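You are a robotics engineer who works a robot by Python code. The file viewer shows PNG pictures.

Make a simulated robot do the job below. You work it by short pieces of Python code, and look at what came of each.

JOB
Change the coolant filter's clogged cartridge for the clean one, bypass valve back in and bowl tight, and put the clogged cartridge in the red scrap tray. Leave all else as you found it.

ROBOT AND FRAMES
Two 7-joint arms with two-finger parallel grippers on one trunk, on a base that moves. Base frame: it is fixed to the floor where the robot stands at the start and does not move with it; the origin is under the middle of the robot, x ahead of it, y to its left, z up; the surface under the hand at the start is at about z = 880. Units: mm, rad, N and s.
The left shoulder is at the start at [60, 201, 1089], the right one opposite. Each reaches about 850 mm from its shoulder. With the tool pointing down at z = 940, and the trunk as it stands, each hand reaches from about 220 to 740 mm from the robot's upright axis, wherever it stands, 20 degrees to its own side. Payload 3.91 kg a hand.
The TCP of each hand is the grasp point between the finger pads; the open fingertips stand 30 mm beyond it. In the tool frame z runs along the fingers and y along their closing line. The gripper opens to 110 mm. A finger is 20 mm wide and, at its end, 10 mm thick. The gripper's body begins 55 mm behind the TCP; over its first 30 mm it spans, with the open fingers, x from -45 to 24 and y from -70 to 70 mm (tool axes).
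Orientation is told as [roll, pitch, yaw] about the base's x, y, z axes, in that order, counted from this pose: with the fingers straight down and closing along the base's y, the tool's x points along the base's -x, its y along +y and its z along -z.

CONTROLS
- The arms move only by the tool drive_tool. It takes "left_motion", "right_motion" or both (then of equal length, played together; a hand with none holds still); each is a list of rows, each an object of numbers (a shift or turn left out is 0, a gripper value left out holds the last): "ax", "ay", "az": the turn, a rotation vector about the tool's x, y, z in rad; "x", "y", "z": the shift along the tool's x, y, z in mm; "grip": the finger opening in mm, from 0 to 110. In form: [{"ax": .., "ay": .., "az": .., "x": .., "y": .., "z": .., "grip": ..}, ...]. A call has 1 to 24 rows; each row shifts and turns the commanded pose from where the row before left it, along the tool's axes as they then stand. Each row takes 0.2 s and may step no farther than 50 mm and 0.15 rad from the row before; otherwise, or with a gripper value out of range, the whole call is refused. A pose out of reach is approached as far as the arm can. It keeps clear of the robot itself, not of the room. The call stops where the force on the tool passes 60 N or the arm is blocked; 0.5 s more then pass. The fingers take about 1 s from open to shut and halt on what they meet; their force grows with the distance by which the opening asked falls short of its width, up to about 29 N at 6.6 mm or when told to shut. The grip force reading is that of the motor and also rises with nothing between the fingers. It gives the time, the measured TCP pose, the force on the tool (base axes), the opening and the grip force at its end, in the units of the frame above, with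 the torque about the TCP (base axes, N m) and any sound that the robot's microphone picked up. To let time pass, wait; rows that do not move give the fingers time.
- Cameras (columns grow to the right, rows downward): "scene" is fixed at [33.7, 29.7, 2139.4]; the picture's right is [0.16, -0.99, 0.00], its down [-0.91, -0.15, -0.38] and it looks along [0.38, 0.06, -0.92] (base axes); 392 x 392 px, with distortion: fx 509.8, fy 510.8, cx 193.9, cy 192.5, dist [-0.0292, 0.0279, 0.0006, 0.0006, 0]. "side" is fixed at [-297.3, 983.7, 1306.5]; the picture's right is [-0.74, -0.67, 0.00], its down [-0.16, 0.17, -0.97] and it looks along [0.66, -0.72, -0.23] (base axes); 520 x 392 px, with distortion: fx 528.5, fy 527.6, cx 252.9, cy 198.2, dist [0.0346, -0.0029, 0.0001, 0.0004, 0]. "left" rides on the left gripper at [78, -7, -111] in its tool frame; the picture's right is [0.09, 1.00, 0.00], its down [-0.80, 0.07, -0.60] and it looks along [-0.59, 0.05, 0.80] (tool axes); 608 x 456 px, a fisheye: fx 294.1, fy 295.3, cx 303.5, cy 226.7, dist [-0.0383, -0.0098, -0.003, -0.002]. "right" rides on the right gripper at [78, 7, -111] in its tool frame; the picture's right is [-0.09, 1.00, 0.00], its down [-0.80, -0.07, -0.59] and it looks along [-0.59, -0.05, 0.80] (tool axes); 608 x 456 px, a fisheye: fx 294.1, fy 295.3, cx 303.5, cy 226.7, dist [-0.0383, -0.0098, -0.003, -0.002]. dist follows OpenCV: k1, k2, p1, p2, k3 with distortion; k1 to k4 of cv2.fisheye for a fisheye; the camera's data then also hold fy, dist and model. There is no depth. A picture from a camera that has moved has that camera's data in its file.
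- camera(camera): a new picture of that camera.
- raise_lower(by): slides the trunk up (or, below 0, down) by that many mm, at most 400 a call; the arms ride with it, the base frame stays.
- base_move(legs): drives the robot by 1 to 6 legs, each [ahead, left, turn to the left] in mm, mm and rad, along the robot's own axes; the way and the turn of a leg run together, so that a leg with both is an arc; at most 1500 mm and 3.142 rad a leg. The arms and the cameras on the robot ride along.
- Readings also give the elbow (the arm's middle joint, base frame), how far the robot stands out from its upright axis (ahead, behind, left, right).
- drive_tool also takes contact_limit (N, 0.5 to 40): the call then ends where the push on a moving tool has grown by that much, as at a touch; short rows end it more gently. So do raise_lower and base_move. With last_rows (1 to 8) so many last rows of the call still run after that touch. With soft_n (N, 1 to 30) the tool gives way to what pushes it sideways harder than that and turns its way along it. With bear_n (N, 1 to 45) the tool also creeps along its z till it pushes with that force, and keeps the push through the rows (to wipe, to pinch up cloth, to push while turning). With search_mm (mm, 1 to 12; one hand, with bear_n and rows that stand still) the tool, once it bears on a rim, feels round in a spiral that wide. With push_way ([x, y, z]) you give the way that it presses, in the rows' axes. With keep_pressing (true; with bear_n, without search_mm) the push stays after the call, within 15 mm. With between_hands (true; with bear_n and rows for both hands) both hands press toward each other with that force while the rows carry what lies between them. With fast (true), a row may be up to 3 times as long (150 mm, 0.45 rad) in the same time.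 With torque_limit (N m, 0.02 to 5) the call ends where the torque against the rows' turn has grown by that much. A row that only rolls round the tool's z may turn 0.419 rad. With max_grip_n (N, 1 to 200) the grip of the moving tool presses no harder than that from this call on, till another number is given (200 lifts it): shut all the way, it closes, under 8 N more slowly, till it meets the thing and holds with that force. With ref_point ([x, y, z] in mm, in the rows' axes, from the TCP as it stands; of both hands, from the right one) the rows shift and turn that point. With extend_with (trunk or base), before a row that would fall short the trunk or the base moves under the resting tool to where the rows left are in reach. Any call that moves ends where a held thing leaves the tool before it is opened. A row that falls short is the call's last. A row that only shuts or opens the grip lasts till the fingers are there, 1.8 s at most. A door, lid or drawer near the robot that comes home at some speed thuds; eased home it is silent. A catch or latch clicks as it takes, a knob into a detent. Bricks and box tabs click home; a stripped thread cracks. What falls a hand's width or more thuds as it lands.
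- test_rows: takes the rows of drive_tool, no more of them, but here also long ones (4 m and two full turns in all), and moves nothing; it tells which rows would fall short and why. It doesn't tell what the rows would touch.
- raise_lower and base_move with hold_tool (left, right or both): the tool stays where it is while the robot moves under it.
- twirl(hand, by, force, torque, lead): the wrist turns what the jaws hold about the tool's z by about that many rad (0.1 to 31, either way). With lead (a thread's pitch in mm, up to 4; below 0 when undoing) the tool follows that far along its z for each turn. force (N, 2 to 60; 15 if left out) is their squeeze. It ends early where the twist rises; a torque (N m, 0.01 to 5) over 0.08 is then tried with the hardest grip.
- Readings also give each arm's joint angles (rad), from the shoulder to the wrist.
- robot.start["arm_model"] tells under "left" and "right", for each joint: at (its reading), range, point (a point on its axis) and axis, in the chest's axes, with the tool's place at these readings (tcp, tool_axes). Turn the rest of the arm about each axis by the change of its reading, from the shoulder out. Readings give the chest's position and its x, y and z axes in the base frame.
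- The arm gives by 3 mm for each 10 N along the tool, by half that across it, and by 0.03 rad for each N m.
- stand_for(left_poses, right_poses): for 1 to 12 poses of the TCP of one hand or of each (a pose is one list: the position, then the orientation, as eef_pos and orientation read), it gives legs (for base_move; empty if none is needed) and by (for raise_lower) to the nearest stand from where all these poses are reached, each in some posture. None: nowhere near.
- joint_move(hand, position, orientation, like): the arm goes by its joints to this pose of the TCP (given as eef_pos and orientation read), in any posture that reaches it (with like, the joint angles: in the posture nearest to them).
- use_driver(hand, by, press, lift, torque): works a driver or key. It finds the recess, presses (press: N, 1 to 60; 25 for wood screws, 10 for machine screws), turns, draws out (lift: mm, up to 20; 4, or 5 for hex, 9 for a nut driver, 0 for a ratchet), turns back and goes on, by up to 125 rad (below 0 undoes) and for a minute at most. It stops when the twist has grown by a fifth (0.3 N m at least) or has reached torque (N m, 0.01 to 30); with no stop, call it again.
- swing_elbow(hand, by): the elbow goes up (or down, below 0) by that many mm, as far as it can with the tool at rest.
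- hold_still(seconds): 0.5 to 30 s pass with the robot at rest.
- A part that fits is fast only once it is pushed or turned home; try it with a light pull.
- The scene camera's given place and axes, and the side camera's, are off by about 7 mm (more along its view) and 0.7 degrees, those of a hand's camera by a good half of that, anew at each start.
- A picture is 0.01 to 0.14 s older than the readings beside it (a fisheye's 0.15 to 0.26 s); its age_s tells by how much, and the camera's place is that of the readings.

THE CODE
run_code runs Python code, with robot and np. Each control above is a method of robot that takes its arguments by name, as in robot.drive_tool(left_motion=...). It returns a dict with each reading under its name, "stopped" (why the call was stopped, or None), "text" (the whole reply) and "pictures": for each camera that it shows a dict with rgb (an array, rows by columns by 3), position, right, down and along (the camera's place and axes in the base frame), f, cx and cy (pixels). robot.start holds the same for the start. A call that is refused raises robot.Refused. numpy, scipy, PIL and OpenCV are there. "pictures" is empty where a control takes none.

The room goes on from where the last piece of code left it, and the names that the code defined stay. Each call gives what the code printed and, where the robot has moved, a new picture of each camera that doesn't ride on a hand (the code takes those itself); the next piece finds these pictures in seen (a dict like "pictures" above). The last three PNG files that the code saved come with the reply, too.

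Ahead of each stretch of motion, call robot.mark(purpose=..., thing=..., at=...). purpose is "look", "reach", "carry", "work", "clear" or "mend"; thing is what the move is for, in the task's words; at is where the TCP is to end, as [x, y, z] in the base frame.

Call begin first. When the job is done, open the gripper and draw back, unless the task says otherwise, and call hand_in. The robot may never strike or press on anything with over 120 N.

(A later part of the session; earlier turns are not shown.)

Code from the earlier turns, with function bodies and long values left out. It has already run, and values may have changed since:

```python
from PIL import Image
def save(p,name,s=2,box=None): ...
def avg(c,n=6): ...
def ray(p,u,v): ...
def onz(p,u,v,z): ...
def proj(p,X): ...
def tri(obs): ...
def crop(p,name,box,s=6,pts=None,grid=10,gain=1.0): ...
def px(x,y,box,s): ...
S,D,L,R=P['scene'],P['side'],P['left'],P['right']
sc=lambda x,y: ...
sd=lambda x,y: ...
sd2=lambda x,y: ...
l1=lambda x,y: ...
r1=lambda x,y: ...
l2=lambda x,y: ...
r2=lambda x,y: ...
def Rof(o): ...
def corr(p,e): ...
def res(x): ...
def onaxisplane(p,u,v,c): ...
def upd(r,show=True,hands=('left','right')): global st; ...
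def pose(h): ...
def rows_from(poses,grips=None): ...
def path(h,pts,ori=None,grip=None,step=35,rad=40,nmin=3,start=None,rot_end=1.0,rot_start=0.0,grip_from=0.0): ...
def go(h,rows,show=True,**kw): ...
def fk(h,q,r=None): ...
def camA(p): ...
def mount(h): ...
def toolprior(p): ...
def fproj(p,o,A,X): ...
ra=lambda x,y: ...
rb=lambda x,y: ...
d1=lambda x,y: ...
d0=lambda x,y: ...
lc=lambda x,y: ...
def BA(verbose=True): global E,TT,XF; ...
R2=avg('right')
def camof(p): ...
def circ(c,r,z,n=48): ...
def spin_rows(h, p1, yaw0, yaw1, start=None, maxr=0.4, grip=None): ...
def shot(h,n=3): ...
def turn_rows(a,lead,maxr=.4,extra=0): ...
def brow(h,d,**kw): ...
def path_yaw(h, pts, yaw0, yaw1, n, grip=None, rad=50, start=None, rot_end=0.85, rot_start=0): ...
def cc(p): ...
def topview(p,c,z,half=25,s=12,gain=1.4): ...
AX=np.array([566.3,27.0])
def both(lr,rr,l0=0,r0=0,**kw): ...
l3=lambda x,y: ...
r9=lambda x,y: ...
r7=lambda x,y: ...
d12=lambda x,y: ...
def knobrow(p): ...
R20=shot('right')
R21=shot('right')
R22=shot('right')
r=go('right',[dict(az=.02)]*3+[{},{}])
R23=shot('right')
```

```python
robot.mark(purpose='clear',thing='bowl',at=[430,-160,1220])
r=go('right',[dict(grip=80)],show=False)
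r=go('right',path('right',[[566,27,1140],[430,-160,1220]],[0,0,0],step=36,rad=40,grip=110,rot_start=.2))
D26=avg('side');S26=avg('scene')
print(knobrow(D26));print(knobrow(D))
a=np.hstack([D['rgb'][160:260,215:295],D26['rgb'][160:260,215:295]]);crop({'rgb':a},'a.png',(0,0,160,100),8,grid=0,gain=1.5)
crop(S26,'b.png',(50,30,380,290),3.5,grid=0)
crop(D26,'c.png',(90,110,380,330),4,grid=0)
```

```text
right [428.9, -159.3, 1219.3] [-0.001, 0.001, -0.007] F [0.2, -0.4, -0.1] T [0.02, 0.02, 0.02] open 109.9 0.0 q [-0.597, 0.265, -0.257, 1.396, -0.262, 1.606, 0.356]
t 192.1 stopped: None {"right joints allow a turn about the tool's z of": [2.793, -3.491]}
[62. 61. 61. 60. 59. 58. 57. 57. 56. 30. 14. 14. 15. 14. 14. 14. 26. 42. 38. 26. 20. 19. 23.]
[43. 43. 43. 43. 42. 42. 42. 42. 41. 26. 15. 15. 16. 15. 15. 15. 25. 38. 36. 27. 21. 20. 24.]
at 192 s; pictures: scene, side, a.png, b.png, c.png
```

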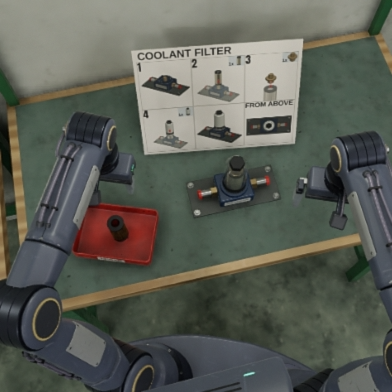

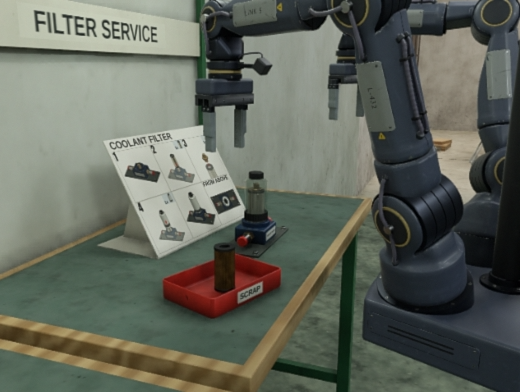

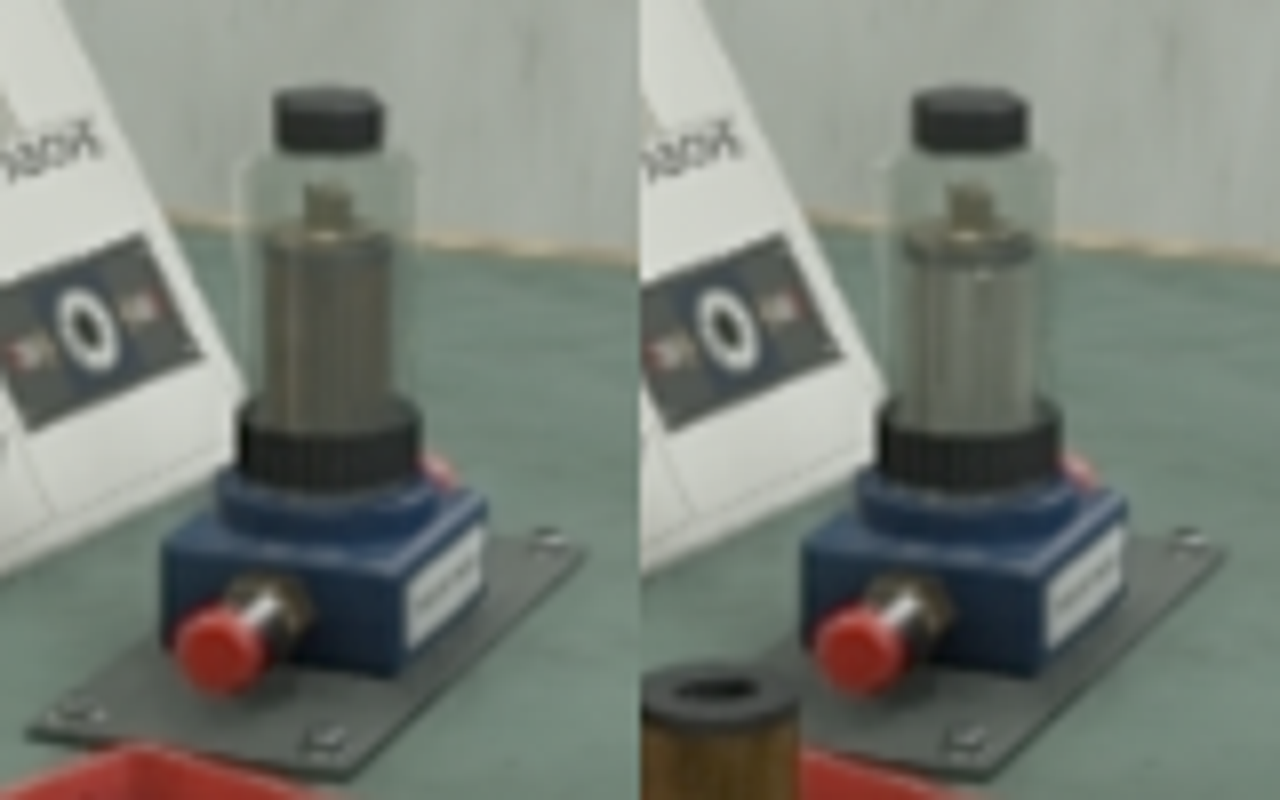

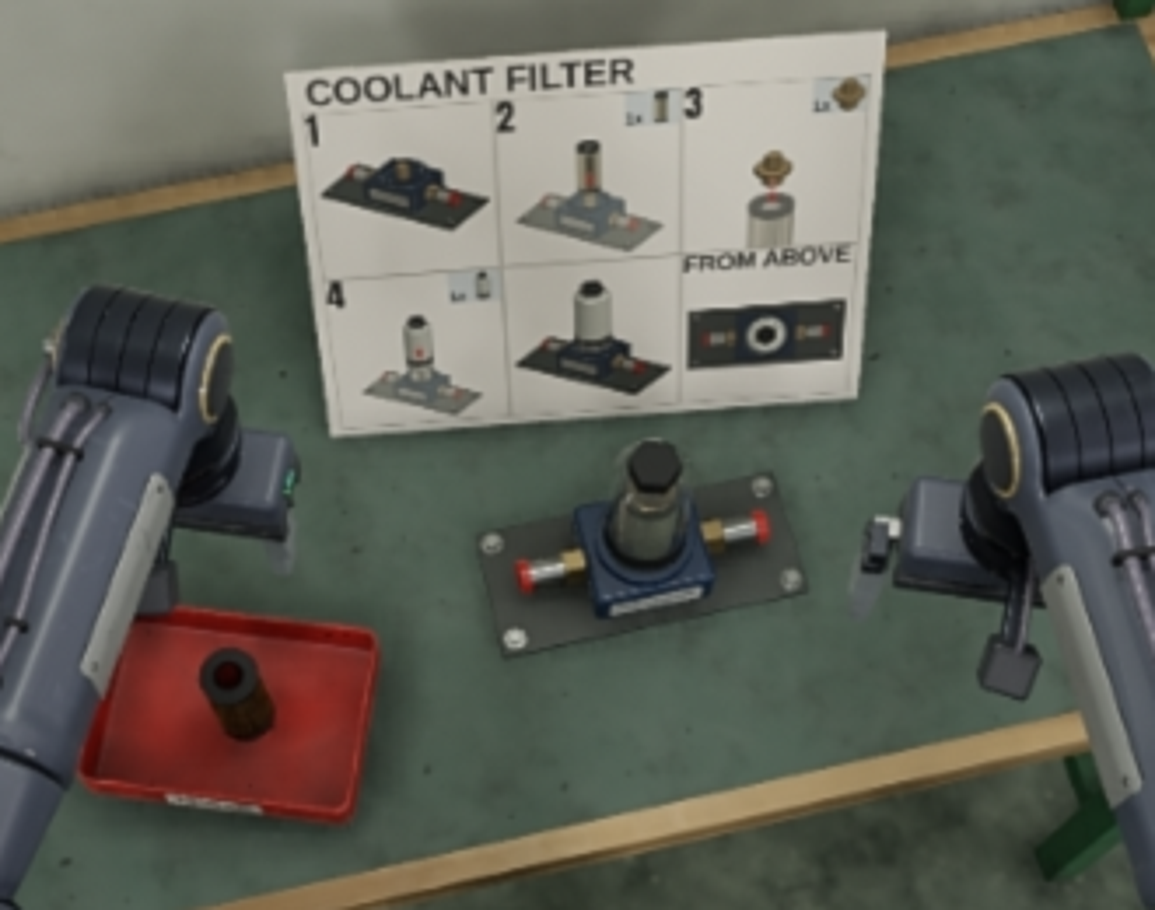

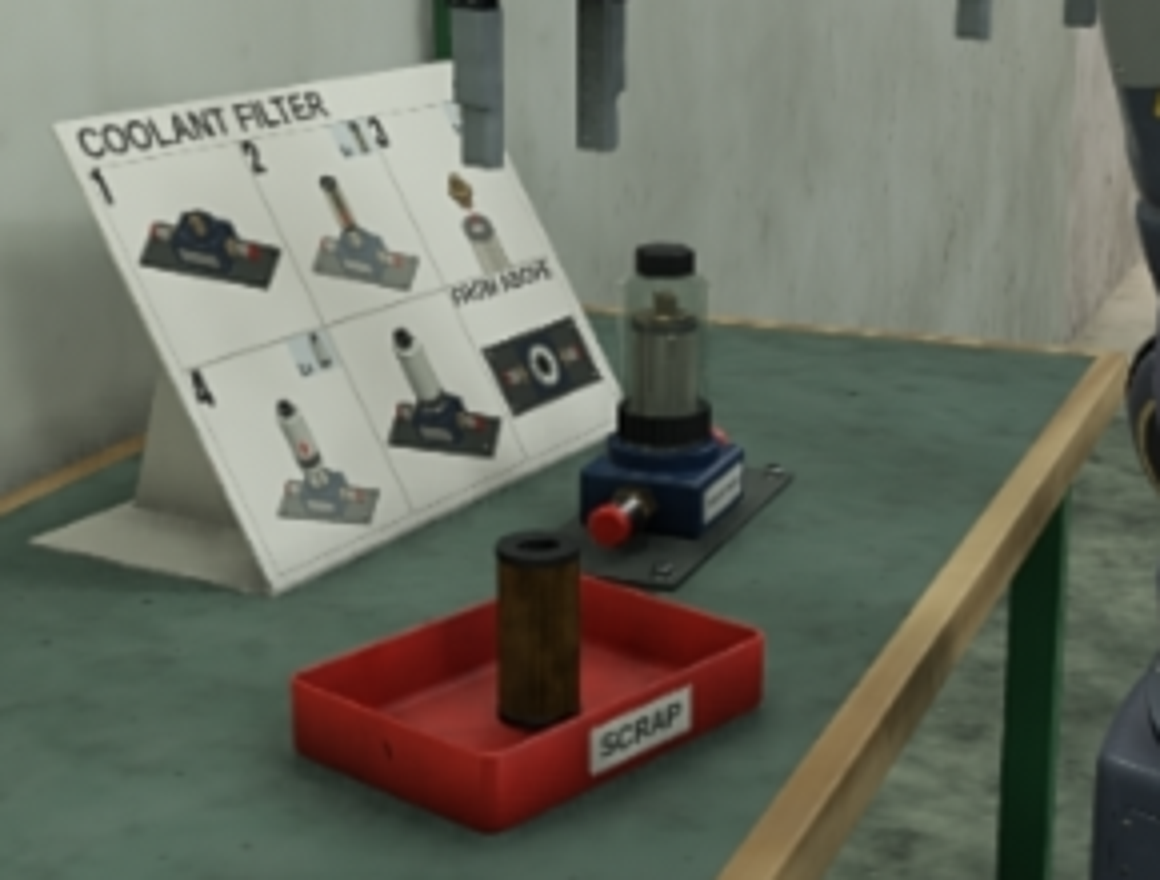

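Request:
hand_in()

```text
Handed in.
```

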